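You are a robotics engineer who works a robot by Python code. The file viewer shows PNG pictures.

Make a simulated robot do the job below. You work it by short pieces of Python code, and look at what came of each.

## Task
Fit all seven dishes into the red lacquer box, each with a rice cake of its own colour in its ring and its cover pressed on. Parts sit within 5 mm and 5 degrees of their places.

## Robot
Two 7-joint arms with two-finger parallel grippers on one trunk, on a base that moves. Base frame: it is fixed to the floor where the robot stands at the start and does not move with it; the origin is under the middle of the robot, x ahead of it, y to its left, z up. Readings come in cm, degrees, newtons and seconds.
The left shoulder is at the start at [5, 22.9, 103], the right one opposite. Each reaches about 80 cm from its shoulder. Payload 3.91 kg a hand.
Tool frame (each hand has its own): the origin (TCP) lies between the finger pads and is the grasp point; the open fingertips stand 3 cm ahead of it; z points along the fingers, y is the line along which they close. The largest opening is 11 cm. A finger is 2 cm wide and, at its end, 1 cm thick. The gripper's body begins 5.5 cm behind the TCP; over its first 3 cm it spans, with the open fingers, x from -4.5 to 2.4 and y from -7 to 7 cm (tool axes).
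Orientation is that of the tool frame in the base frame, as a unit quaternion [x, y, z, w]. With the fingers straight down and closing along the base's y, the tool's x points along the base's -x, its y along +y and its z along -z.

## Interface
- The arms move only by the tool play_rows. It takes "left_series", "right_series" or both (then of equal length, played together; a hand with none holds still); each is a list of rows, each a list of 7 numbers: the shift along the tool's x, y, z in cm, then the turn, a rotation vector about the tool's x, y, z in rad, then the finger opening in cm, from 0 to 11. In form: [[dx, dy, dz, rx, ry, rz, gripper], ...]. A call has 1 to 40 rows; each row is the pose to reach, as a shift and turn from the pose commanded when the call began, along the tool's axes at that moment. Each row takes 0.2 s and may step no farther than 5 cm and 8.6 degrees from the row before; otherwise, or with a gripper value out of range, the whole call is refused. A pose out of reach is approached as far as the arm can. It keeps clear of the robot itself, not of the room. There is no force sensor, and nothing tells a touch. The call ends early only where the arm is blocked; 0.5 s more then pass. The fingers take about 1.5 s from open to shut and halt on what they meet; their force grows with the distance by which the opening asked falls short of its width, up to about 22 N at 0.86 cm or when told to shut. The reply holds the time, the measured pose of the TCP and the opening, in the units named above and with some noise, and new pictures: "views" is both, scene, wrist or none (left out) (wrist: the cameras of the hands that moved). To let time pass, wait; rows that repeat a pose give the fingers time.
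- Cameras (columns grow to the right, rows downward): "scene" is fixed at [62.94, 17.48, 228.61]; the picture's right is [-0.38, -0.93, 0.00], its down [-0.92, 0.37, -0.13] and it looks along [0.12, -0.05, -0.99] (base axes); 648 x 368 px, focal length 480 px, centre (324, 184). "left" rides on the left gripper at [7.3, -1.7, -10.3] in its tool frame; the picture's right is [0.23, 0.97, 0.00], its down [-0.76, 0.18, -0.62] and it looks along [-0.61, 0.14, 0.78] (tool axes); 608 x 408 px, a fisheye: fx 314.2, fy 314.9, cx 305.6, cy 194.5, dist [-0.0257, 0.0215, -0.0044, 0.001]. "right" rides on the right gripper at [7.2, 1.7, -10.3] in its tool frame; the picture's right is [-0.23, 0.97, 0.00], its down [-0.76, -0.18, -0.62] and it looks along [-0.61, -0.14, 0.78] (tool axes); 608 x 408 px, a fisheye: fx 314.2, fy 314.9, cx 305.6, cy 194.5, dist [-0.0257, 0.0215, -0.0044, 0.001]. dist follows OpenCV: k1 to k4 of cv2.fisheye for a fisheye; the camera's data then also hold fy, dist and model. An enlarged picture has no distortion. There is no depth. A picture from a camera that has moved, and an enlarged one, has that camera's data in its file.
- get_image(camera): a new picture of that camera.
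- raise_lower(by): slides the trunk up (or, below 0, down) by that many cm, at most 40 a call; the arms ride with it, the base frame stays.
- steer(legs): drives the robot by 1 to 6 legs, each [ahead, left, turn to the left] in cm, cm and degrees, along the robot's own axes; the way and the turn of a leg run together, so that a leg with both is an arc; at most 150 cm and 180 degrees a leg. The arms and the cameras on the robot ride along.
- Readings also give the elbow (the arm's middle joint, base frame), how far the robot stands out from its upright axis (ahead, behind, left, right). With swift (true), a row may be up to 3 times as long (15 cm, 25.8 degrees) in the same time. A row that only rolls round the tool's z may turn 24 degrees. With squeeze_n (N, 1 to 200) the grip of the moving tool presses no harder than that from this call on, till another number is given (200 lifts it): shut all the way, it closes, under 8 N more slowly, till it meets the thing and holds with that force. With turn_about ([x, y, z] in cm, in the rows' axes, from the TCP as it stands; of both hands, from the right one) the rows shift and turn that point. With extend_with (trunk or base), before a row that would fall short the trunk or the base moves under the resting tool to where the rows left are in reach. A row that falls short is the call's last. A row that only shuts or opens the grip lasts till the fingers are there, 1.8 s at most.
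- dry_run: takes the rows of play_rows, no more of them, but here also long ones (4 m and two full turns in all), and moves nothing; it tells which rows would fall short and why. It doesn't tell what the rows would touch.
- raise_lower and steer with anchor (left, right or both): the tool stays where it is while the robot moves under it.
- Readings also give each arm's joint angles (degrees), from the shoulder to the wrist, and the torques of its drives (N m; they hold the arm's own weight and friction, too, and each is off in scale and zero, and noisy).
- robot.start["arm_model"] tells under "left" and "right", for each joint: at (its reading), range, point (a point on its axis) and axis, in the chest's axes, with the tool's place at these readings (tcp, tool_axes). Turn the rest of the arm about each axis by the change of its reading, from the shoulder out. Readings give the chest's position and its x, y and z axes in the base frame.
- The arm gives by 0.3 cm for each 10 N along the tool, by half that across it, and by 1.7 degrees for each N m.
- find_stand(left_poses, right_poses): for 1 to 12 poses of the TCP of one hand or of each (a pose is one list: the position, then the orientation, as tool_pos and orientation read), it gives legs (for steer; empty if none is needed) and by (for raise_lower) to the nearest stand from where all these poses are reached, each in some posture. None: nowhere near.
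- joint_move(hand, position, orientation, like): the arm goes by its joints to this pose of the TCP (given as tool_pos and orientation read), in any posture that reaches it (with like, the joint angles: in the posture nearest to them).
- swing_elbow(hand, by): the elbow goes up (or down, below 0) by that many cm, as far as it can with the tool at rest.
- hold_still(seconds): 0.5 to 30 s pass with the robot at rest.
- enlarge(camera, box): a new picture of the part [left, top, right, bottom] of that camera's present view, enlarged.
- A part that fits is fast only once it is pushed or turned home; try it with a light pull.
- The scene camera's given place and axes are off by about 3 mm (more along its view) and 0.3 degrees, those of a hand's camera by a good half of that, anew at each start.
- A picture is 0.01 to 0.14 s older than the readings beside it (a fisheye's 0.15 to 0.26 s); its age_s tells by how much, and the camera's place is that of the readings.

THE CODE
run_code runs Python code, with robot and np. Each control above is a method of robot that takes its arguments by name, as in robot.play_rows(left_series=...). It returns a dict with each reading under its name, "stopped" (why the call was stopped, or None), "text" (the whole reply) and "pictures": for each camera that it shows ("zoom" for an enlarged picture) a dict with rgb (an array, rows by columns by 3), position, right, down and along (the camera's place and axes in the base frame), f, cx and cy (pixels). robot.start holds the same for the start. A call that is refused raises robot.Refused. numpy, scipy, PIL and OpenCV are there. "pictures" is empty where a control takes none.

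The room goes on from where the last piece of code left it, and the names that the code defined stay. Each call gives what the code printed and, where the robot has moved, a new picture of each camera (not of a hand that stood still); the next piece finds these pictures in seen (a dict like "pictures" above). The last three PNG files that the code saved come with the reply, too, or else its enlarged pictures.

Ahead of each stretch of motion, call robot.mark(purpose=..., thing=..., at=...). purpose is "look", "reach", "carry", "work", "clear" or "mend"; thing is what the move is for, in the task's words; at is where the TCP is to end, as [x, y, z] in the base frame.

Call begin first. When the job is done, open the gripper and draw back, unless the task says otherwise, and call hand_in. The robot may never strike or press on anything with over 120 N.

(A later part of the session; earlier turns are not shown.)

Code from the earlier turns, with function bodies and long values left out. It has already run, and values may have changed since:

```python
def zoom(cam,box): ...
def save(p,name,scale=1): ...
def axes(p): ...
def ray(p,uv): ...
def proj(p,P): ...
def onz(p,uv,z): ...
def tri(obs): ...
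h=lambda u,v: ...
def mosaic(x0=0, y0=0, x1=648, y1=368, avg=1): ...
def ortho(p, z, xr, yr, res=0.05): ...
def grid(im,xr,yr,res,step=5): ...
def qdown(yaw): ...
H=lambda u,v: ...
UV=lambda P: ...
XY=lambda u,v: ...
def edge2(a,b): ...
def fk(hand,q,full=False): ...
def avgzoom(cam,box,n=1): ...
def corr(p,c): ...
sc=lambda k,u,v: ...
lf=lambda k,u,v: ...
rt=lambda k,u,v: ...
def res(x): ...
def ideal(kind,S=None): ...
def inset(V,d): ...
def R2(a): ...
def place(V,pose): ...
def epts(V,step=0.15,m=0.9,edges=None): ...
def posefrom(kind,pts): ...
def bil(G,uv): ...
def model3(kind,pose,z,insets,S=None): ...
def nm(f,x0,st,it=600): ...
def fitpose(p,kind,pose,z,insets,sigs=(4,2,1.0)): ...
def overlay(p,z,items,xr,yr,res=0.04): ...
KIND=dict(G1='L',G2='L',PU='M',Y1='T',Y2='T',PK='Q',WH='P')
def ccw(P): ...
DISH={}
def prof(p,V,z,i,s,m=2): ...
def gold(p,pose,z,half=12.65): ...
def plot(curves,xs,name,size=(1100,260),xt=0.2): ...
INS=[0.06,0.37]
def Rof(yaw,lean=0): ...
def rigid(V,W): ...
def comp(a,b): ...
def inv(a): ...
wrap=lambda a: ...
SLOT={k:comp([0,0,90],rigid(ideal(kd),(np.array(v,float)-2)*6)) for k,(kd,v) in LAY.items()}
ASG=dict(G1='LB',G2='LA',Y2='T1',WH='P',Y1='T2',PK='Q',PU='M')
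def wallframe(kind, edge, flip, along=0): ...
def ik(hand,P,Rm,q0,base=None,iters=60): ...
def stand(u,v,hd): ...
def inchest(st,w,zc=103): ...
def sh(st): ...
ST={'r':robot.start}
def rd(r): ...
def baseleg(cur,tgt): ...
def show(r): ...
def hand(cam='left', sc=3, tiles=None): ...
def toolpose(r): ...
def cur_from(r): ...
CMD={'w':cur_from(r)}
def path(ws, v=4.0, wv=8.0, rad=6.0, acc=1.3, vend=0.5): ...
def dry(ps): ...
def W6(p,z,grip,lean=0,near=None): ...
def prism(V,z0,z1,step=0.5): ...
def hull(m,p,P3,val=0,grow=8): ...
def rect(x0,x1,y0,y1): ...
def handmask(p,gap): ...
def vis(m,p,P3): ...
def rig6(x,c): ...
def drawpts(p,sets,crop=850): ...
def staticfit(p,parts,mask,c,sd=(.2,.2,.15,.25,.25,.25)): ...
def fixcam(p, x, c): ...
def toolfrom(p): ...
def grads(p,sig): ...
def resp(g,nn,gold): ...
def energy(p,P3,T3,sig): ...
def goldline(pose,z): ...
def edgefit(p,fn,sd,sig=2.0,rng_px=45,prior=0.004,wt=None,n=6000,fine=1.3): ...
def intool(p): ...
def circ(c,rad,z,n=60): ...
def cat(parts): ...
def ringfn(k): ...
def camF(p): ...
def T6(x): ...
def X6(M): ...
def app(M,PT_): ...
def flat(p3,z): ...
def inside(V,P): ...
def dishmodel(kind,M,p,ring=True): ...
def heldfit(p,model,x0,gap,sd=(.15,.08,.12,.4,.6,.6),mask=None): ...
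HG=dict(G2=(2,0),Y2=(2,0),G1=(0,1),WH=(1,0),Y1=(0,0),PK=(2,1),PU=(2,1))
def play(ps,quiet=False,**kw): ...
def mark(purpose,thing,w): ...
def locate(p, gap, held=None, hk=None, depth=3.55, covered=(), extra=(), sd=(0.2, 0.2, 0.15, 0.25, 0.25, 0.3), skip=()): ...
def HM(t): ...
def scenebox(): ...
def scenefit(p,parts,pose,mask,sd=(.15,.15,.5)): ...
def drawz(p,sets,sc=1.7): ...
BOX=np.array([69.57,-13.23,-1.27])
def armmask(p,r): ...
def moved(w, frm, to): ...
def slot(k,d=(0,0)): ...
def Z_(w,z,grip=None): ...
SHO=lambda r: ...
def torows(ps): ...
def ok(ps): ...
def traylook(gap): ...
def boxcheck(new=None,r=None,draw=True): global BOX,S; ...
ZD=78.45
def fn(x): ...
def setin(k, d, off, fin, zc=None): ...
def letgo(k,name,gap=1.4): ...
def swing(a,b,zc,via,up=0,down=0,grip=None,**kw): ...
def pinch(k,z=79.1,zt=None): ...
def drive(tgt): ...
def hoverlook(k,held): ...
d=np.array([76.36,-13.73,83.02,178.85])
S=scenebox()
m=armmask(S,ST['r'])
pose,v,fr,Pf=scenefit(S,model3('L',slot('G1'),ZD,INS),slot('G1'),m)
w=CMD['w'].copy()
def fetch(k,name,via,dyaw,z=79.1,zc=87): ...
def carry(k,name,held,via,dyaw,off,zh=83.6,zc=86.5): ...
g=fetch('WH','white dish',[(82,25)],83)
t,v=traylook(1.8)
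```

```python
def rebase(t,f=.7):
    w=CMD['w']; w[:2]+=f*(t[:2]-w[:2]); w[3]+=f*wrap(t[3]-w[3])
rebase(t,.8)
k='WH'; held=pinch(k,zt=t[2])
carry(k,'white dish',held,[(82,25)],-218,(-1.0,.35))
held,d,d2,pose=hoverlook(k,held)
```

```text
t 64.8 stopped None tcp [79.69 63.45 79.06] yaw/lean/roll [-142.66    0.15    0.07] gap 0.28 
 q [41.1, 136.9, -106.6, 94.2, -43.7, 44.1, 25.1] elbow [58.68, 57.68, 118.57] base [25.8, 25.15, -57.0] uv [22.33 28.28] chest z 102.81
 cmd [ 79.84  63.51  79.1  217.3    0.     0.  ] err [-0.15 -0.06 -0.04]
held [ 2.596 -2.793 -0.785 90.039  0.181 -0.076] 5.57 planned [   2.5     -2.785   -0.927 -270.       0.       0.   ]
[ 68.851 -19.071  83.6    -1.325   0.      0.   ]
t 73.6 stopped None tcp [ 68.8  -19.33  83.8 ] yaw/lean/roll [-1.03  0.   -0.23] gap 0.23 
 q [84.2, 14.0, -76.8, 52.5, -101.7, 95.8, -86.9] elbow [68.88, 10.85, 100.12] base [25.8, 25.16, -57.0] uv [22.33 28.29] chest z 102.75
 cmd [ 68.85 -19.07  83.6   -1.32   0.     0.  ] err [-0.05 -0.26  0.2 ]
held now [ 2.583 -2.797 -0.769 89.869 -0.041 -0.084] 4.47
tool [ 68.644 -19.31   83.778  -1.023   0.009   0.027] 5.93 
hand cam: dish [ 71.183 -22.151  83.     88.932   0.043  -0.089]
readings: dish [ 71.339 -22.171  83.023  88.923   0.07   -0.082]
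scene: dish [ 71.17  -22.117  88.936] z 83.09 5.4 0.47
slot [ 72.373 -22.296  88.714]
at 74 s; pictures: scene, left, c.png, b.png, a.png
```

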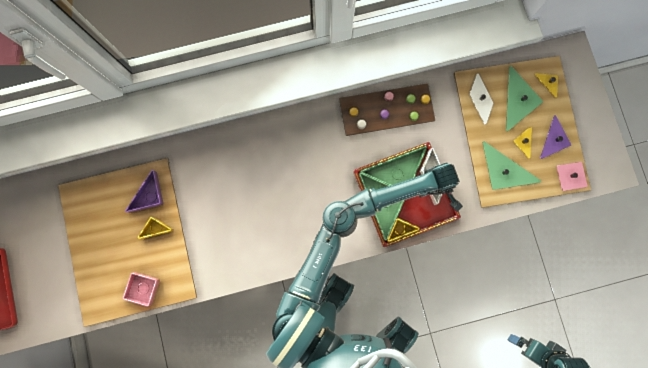

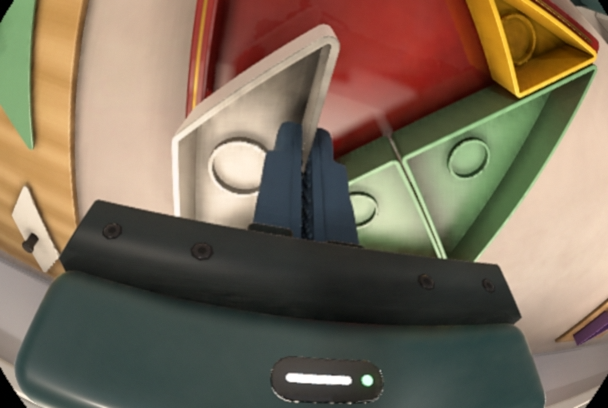

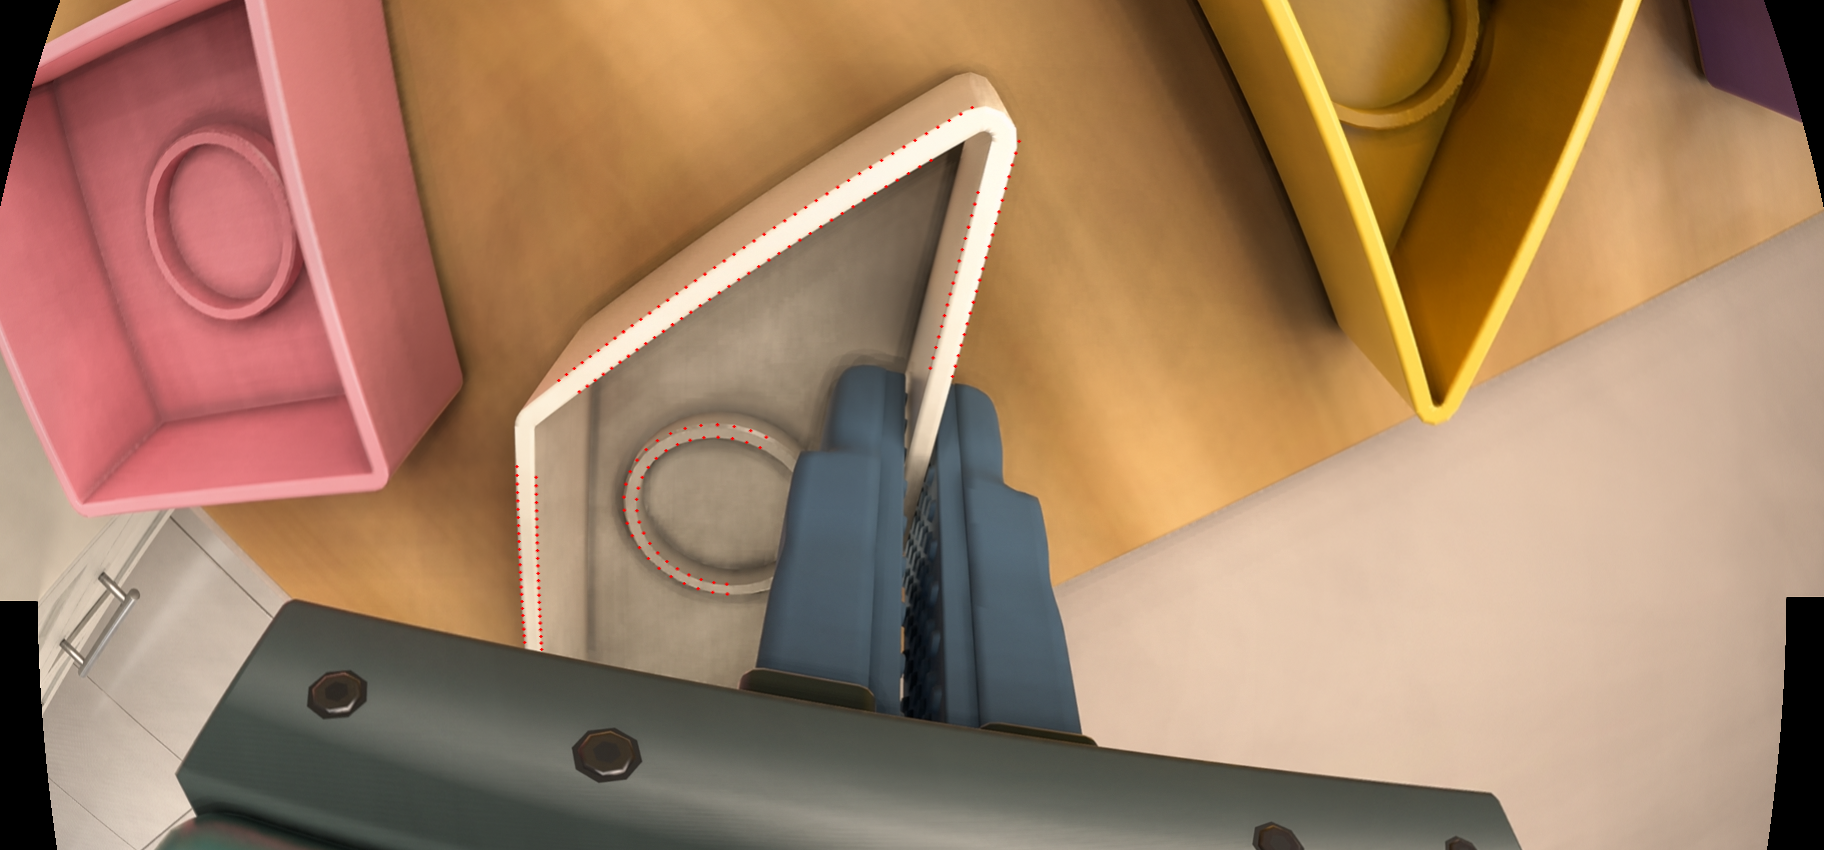

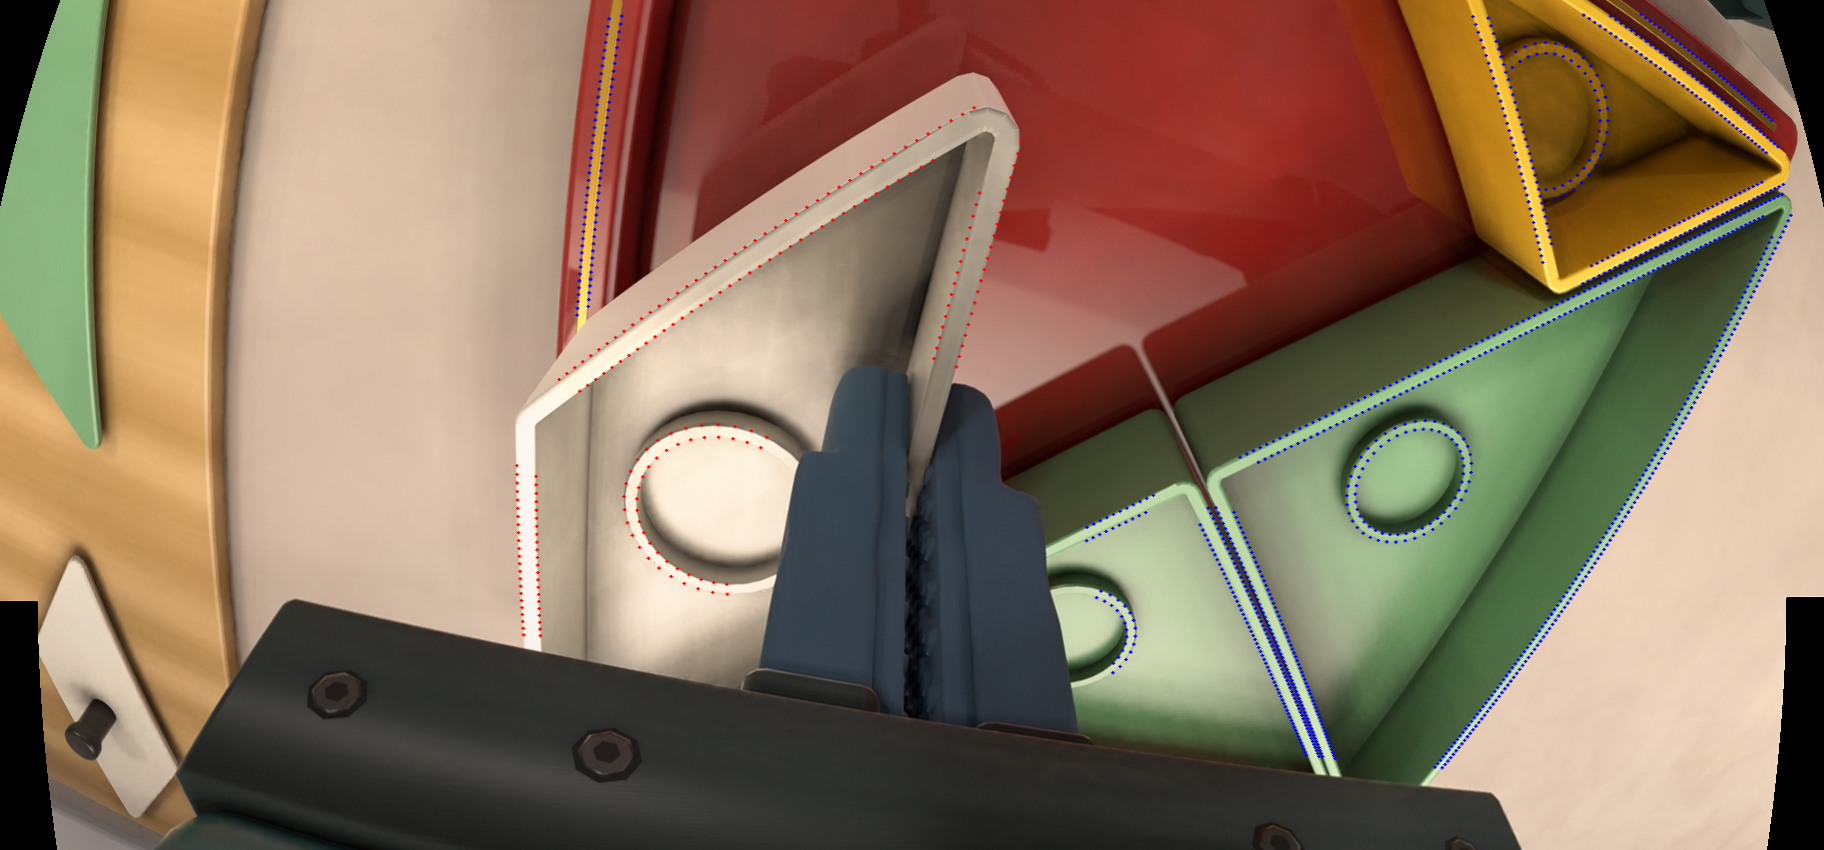

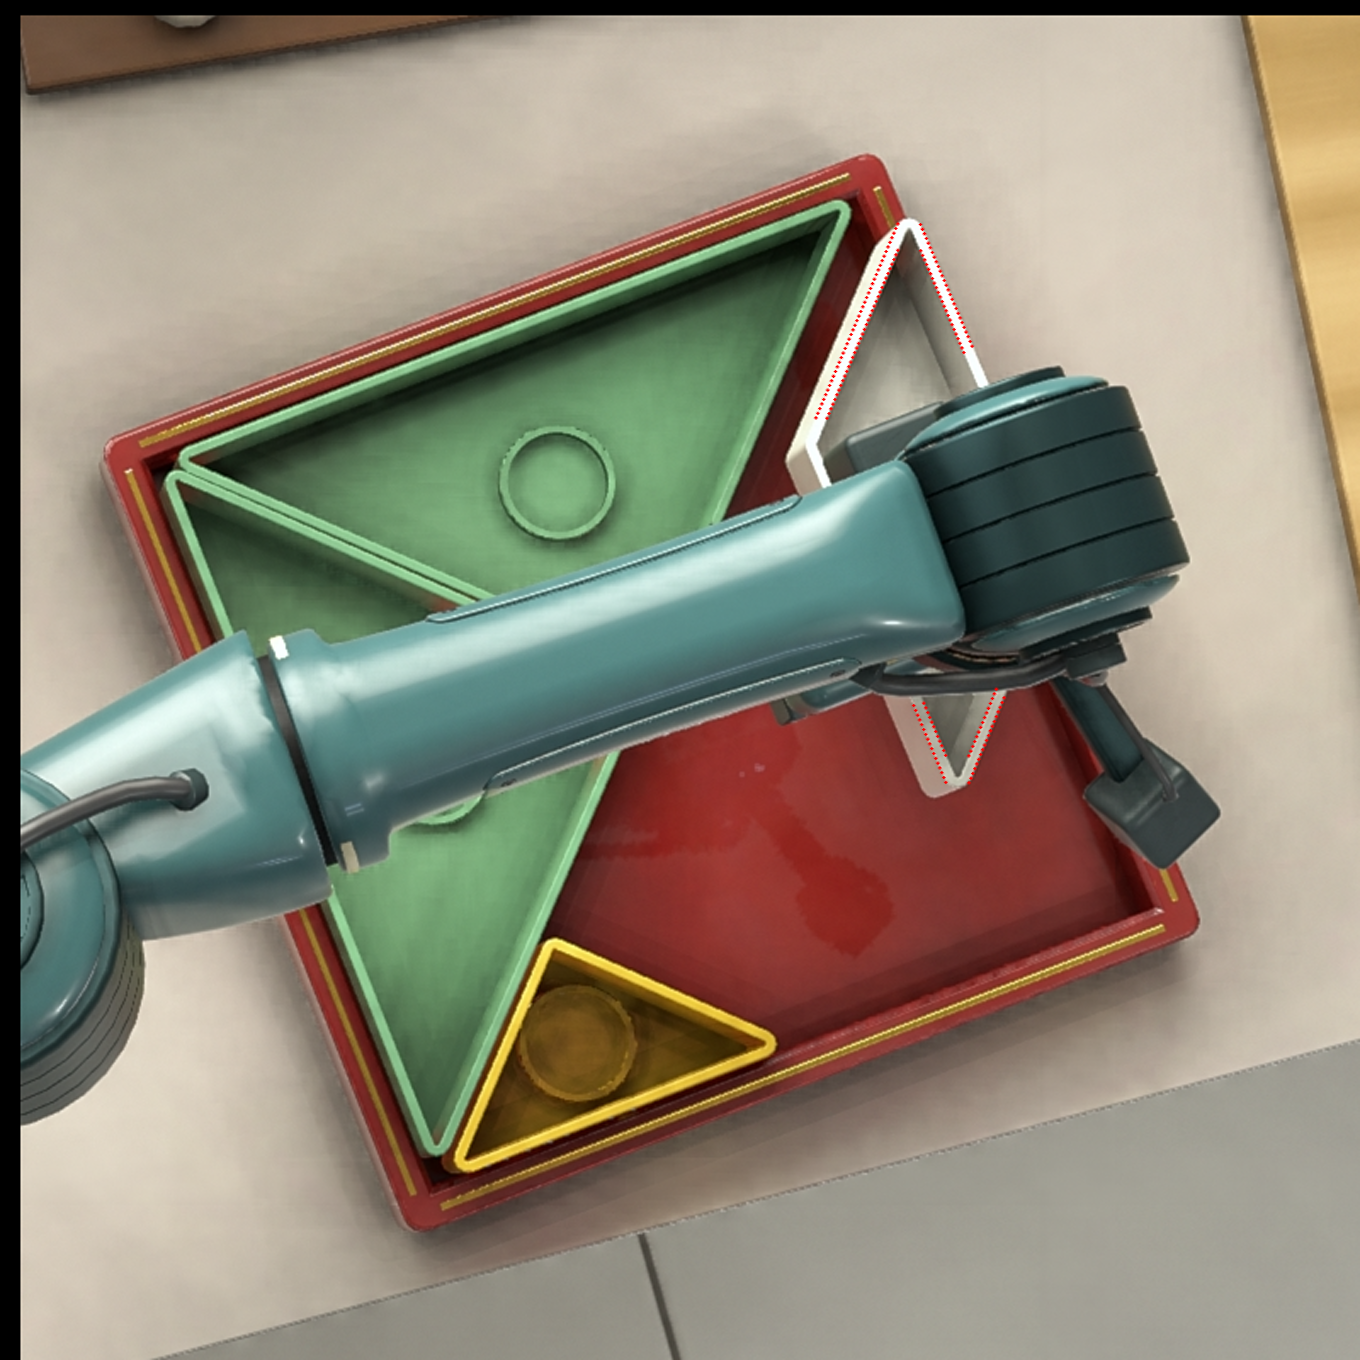

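```python
def setin(k,d,off,fin):
    w=CMD['w']; fr=d[[0,1,3]]; zf=w[2]-(d[2]-ZD)+.02
    w1=moved(w,fr,slot(k,off)); w2=moved(w,fr,slot(k,fin))
    ps=path([Z_(w1,w[2]-.7),Z_(w1,zf+.8),Z_(w2,zf+.3),Z_(w2,zf)],v=1.2,acc=.6,vend=.12,rad=.2)
    r=play(ps); return w2
def downcheck(k):
    S=scenebox(); m=armmask(S,ST['r']); M=T6(flat(slot(k),ZD))
    pose,v,fr,Pf=scenefit(S,model3(KIND[k],slot(k),ZD,INS),slot(k),m); e=comp(inv(BOX),pose)-SLOT[ASG[k]]; e[2]=wrap(e[2]); print('down: off slot',e,round(v,1),round(fr,2)); return e
d=np.array([71.18,-22.14,83.02,88.93]); rebase(np.array([68.66,-19.31,0,-1.02]),1)
setin('WH',d,(-.9,.35),(.09,-.04)); e=downcheck('WH')
if np.abs(e[:2]).max()<.15:
    letgo('WH','white dish'); g=fetch('Y1','small yellow dish',[(84,25)],128)
    boxcheck(('WH',slot('WH'))); t,v=traylook(1.8); print(t,v,'want',g)
```

```text
t 75.1 stopped None tcp [ 70.03 -19.42  79.33] yaw/lean/roll [-1.49 -0.    0.  ] gap 0.23 
 q [80.8, 13.1, -78.3, 47.9, -103.1, 91.0, -90.8] elbow [68.67, 10.7, 98.12] base [25.8, 25.16, -57.0] uv [22.33 28.29] chest z 102.75
 cmd [ 69.95 -19.5   79.05  -1.24   0.     0.  ] err [0.08 0.08 0.28]
down: off slot [-0.003 -0.099 -0.233] 7.4 0.45
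[ 91.393  66.329  79.1   127.06    0.      1.8  ]
t 81.6 stopped None tcp [91.83 66.33 79.11] yaw/lean/roll [126.61  -0.31   0.1 ] gap 1.76 
 q [82.3, 120.8, -101.6, 57.2, -76.3, 76.8, -62.1] elbow [63.02, 60.08, 104.69] base [25.8, 25.16, -57.0] uv [22.33 28.29] chest z 102.91
 cmd [ 91.39  66.33  79.1  127.06   0.     1.8 ] err [0.44 0.   0.01]
box [ 69.576 -13.23   -1.28 ] 4.6 1.0
G2 [ 69.806  -6.136 268.542] off slot [ 0.07  0.07 -0.18] 6.1 1.0
Y2 [60.177 -6.938 -1.12 ] off slot [-0.02  0.08  0.16] 7.1 1.0
G1 [ 76.621 -13.379 178.867] off slot [0.02 0.01 0.15] 6.4 1.0
WH [ 72.397 -22.36   88.412] off slot [ 0.02 -0.06 -0.31] 6.7 1.0
[ 91.946  66.336  79.549 126.677  -0.349   0.097] 4.7976479174618545 want [ 91.393  66.329 127.06 ]
at 82 s; pictures: scene, left, a.png, b.png
```

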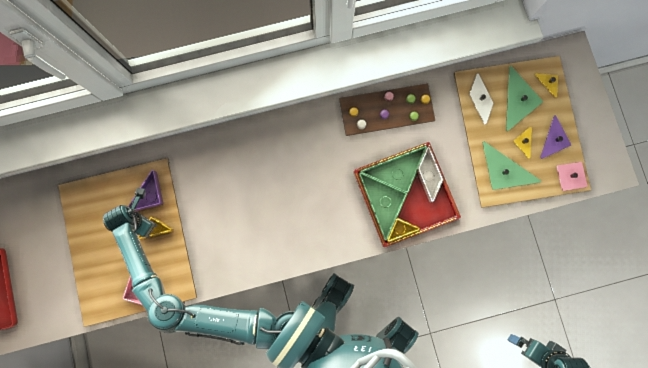

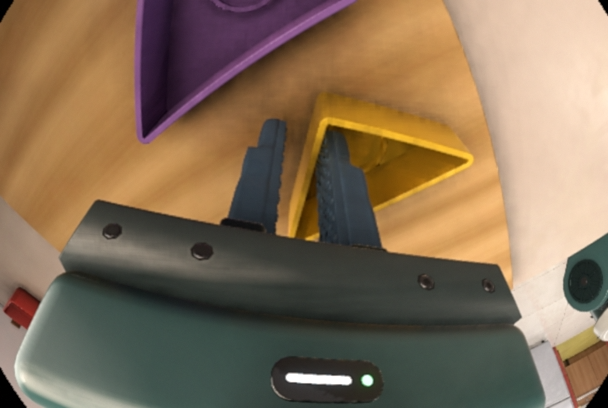

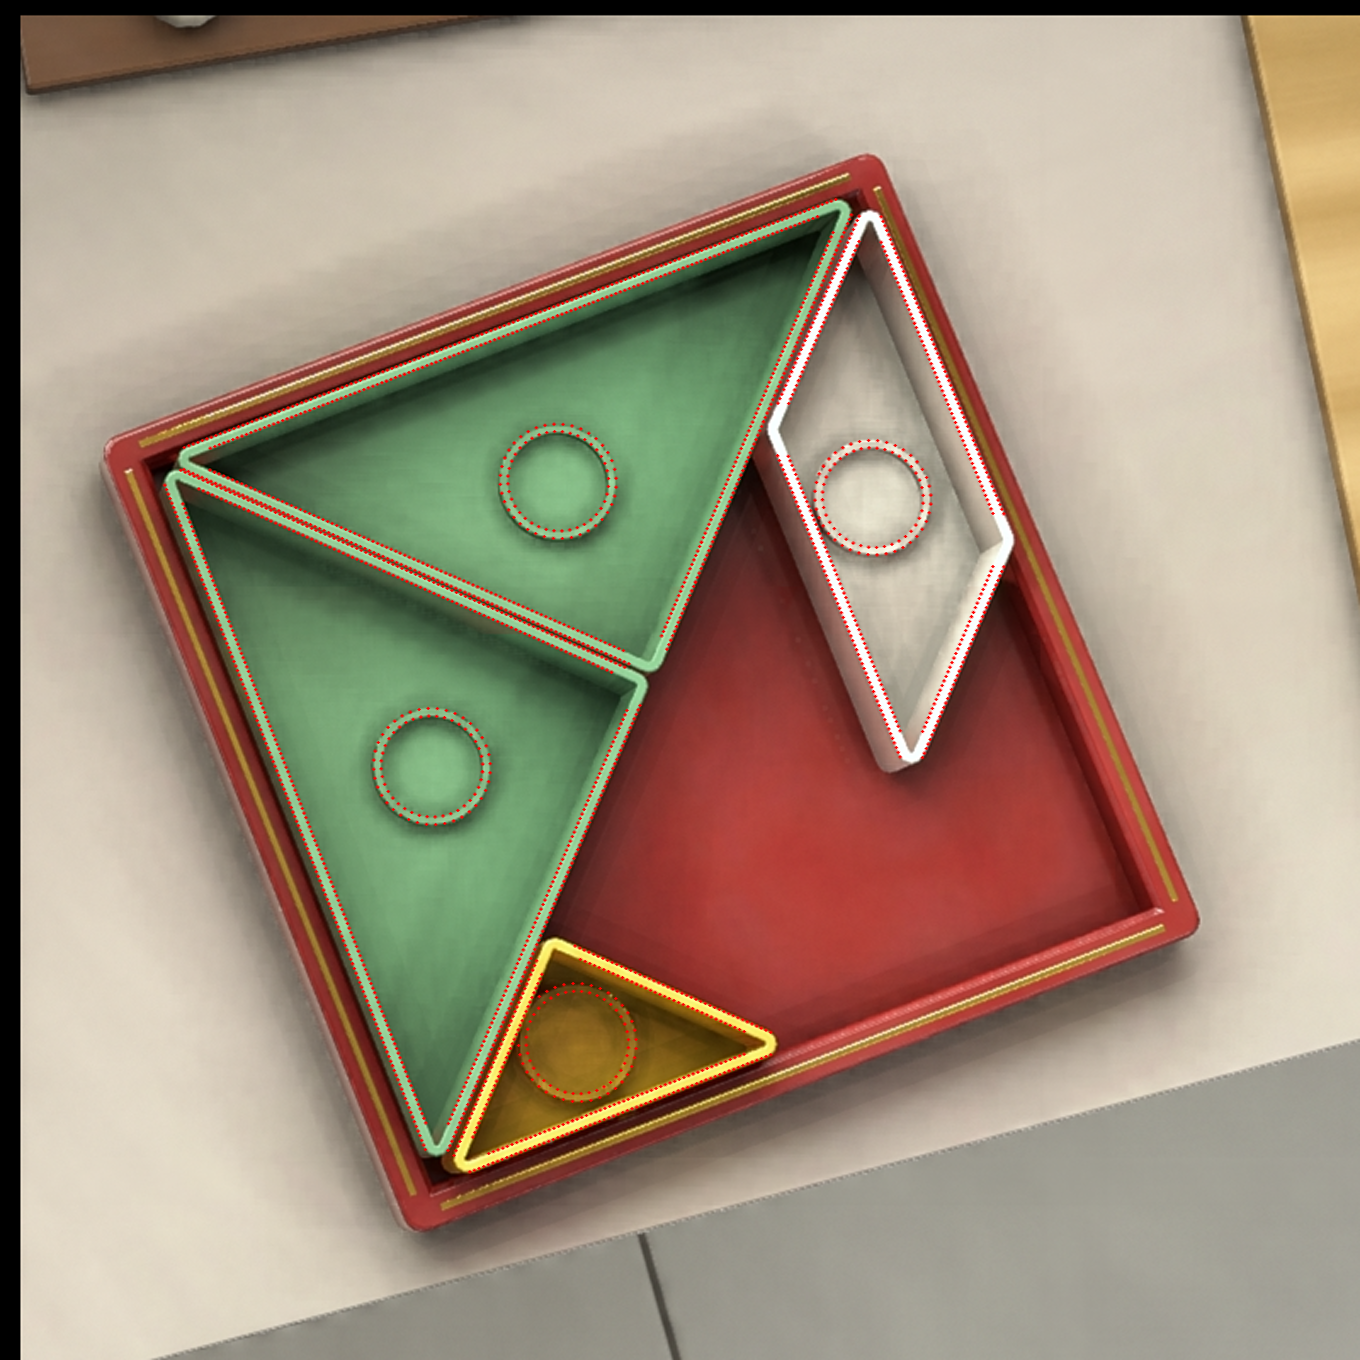

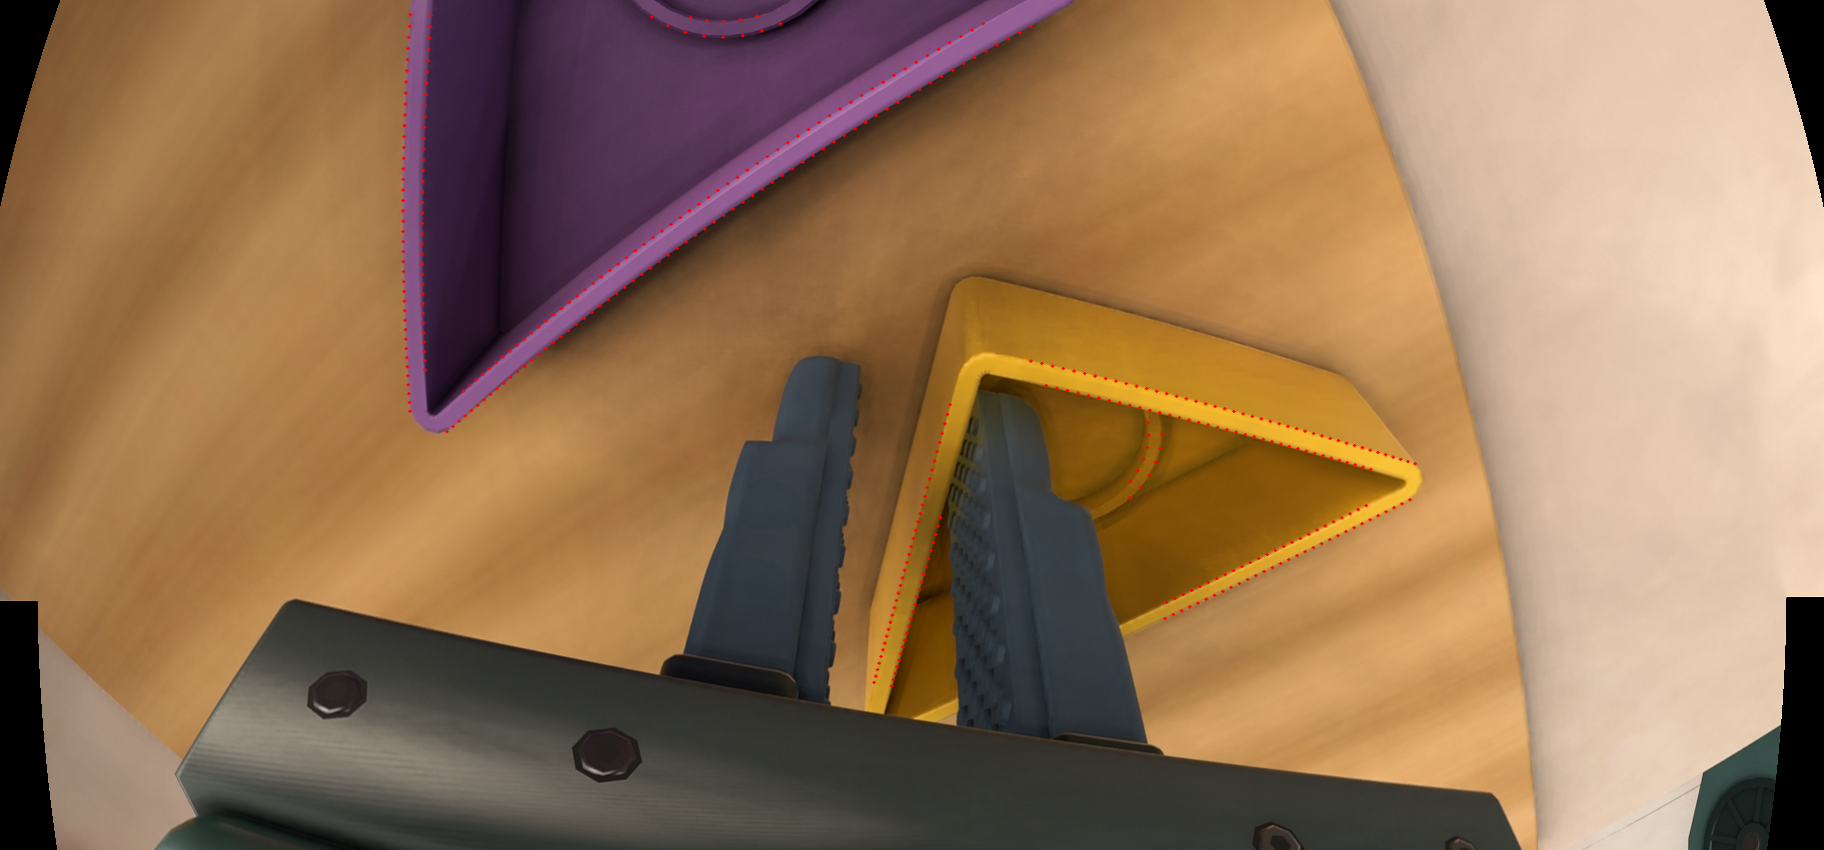

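```python
CMD['w'][[0,1,3]]+=[.47,0,-.27]
k='Y1'; held=pinch(k,zt=79.32)
carry(k,'small yellow dish',held,[(82,25)],97,(-1.0,.4))
held,d,d2,pose=hoverlook(k,held)
```

```text
t 82.4 stopped None tcp [91.81 66.35 79.11] yaw/lean/roll [126.61  -0.31   0.1 ] gap 0.21 
 q [82.3, 120.9, -101.7, 57.3, -76.3, 76.8, -62.1] elbow [63.09, 59.94, 104.16] base [25.8, 25.16, -57.0] uv [22.33 28.29] chest z 102.91
 cmd [ 91.86  66.33  79.1  126.79   0.     0.  ] err [-0.05  0.02  0.01]
held [   0.023    2.275   -0.932 -135.114    0.078    0.106] 4.59 planned [  -0.313    2.27    -0.96  -135.       0.       0.   ]
[ 66.947 -14.664  83.6   223.833   0.      0.   ]
t 88.3 stopped None tcp [ 66.94 -14.57  83.75] yaw/lean/roll [-136.46    0.08    0.21] gap 0.21 
 q [79.5, 23.0, -72.0, 72.6, -103.6, 99.9, 147.5] elbow [71.9, 14.5, 97.95] base [25.8, 25.15, -57.0] uv [22.33 28.28] chest z 102.69
 cmd [ 66.95 -14.66  83.6  223.83   0.     0.  ] err [-0.01  0.09  0.15]
held now [  -0.008    2.269   -0.891 -135.199    0.181    0.167] 6.15
tool [  66.944  -14.707   83.785 -136.275    0.235    0.164] 6.12 
hand cam: dish [ 68.508 -16.359  82.88   88.569   0.412   0.186]
readings: dish [ 68.499 -16.224  82.839  88.383   0.189   0.196]
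scene: dish [ 68.165 -16.511  88.875] z 82.93 7.3 0.08
slot [ 69.497 -16.744  88.72 ]
at 88 s; pictures: scene, left, c.png, b.png, a.png
```

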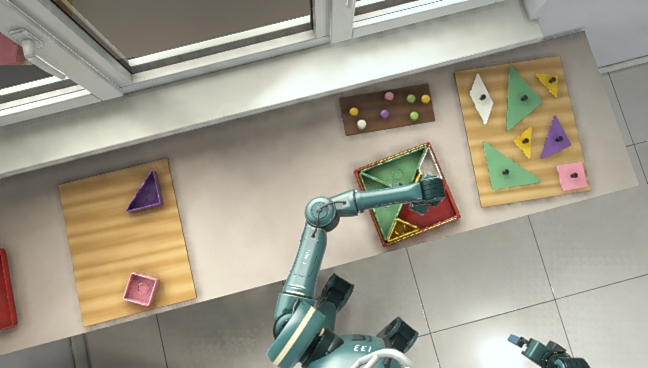

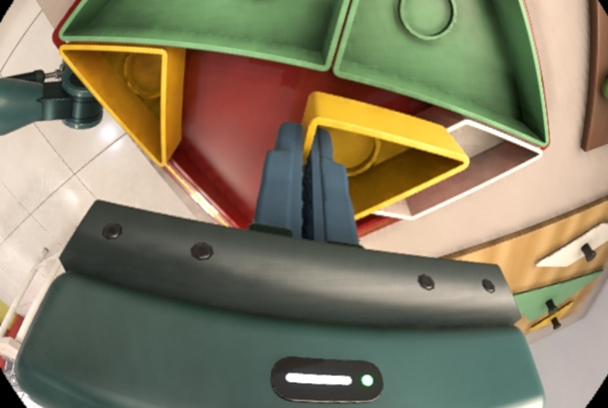

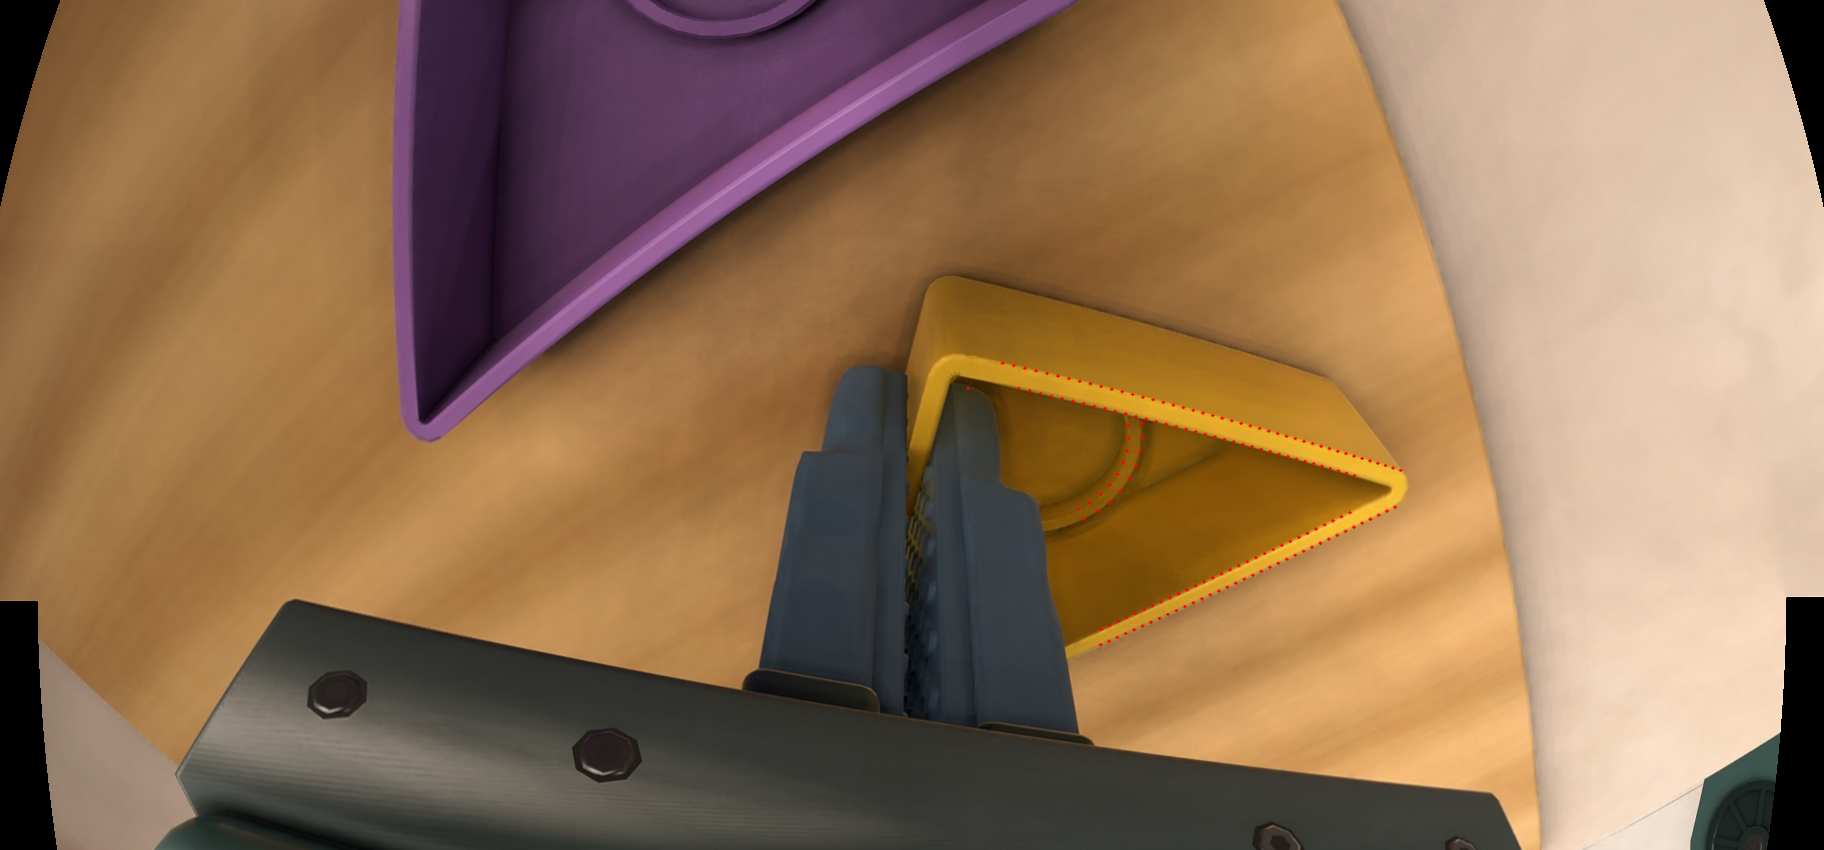

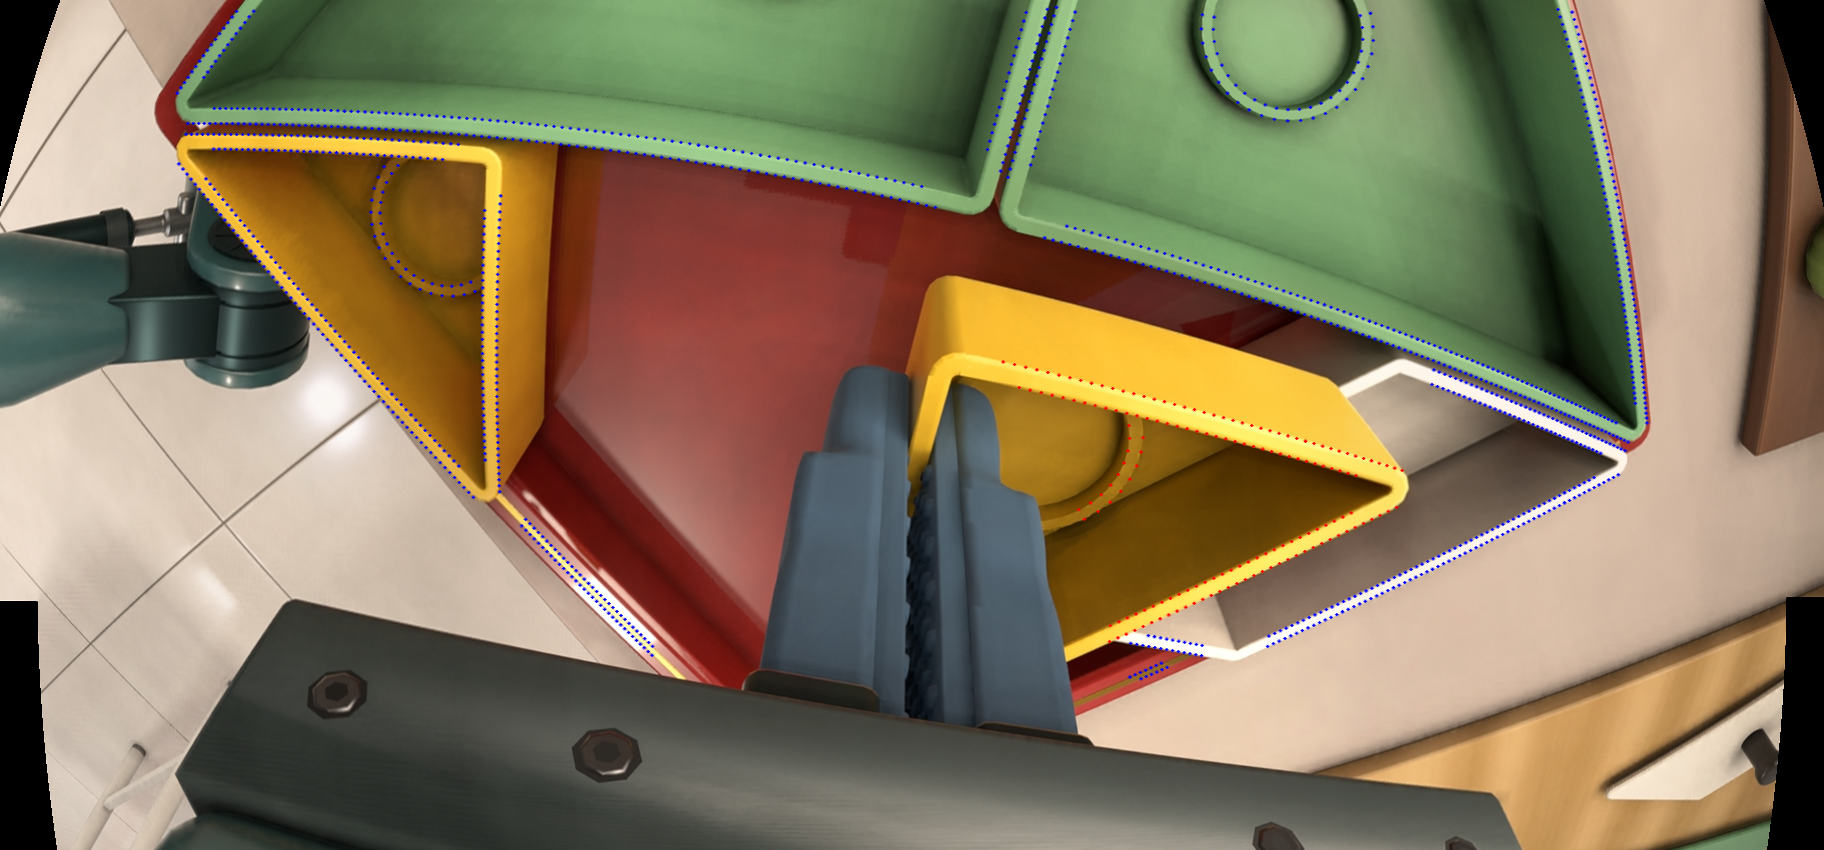

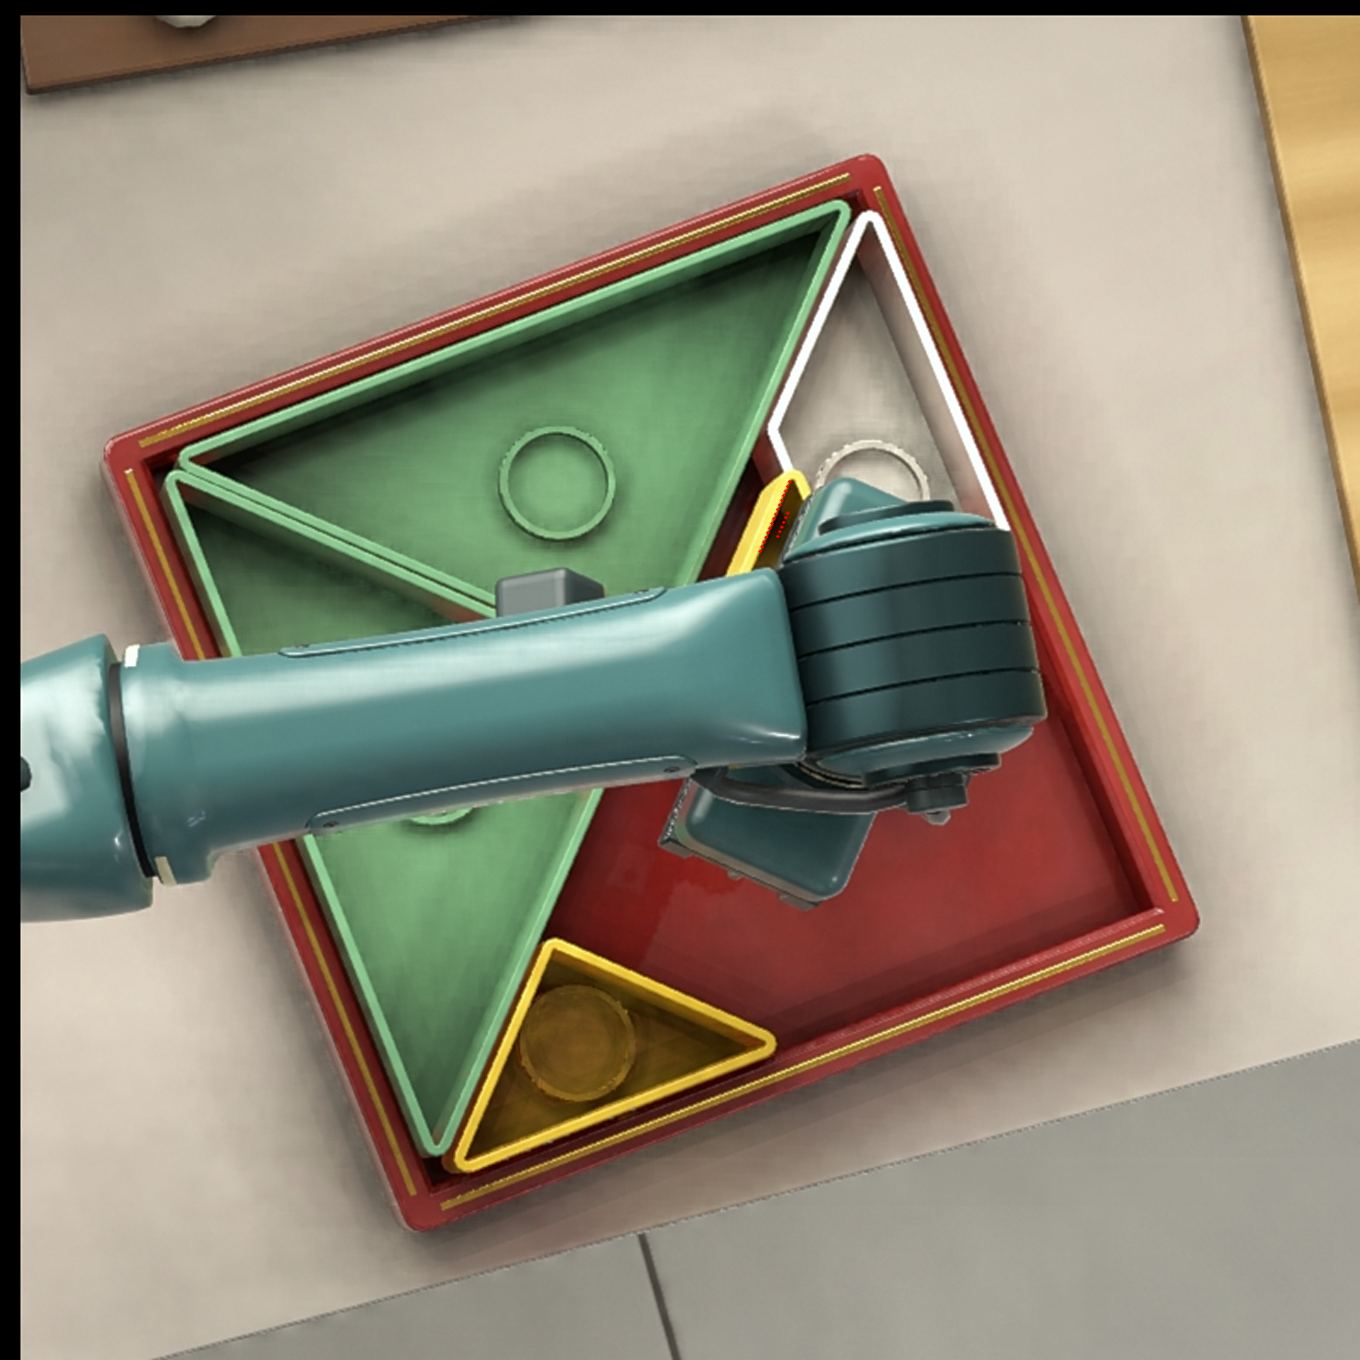

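```python
d=np.array([68.51,-16.35,82.87,88.55])
setin('Y1',d,(-.9,.35),(.15,-.06))
p=hand(); t,qq,v,Ps,q=locate(p,.25,held,'T'); d=X6(HM(t)@T6(held)); e=comp(inv(BOX),d[[0,1,3]])-SLOT['T2']; print(d,e)
if np.abs(e[:2]).max()<.2:
    letgo('Y1','small yellow dish')
    w=CMD['w'].copy()
    for edge,flip in [(3,1),(3,0),(2,0),(2,1),(0,0)]:
        g=comp(DISH['PK'],wallframe('Q',edge,flip)); hov=W6(g,79.1,1.8,near=200)
        for via in ([(82,25)],[(84,20),(86,62)]):
            ps=swing(w,hov,87,via,up=3,down=3.8,v=4.8,wv=8.2,acc=1.1); print(edge,flip,hov.round(1),via,len(ps),ok(ps))
```

```text
t 89.9 stopped None tcp [ 68.04 -15.06  79.42] yaw/lean/roll [-135.84    0.04    0.11] gap 0.21 
 q [76.1, 22.6, -73.7, 68.9, -106.0, 95.1, 144.8] elbow [71.84, 15.04, 95.94] base [25.8, 25.16, -57.0] uv [22.33 28.29] chest z 102.69
 cmd [ 68.08 -15.13  79.2  224.     0.     0.  ] err [-0.04  0.07  0.22]
[ 69.586 -16.736  78.567  88.989   0.307   0.144] [0.089 0.009 0.269]
dry: left hand would fall short: row 20, 21, 22, 23, 24, 25, 26 (row 20: joint 2, 6 at its end (1 is at the shoulder); short by 2.3 cm and 0.0 degrees; another posture of the arm reaches the last pose; with extend_with the robot looks for a place from which the rows are in reach)
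3 1 [ 76.5  72.4  79.1 232.    0.    1.8] [(82, 25)] 26 False
3 1 [ 76.5  72.4  79.1 232.    0.    1.8] [(84, 20), (86, 62)] 27 True
dry: left hand would fall short: row 23, 24, 25, 26, 27, 28, 29 (row 23: joint 2, 6 at its end (1 is at the shoulder); short by 3.2 cm and 6.0 degrees; another posture of the arm reaches the last pose; with extend_with the robot looks for a place from which the rows are in reach)
3 0 [76.5 72.4 79.1 52.   0.   1.8] [(82, 25)] 29 False
3 0 [76.5 72.4 79.1 52.   0.   1.8] [(84, 20), (86, 62)] 29 True
dry: left hand would fall short: row 18, 19, 20, 21, 22, 23, 24, 25, 26 (row 18: joint 2, 6 at its end (1 is at the shoulder); short by 1.2 cm and 1.0 degrees; another posture of the arm reaches the last pose; with extend_with the robot looks for a place from which the rows are in reach)
2 0 [ 70.8  71.7  79.1 322.    0.    1.8] [(82, 25)] 26 False
2 0 [ 70.8  71.7  79.1 322.    0.    1.8] [(84, 20), (86, 62)] 28 True
dry: left hand would fall short: row 18, 19, 20, 21, 22, 23, 24, 25, 26 (row 18: joint 2, 6 at its end (1 is at the shoulder); short by 1.2 cm and 1.0 degrees; another posture of the arm reaches the last pose; with extend_with the robot looks for a place from which the rows are in reach)
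2 1 [ 70.8  71.7  79.1 142.    0.    1.8] [(82, 25)] 26 False
2 1 [ 70.8  71.7  79.1 142.    0.    1.8] [(84, 20), (86, 62)] 28 True
dry: left hand would fall short: row 21, 22, 23, 24 (row 21: joint 2, 6 at its end (1 is at the shoulder); short by 3.5 cm and 3.0 degrees; another posture of the arm reaches the last pose; with extend_with the robot looks for a place from which the rows are in reach)
0 0 [ 75.8  78.   79.1 142.    0.    1.8] [(82, 25)] 28 False
0 0 [ 75.8  78.   79.1 142.    0.    1.8] [(84, 20), (86, 62)] 28 True
at 91 s; pictures: scene, left, 394_zoom.png, 395_zoom.png, 396_zoom.png
```

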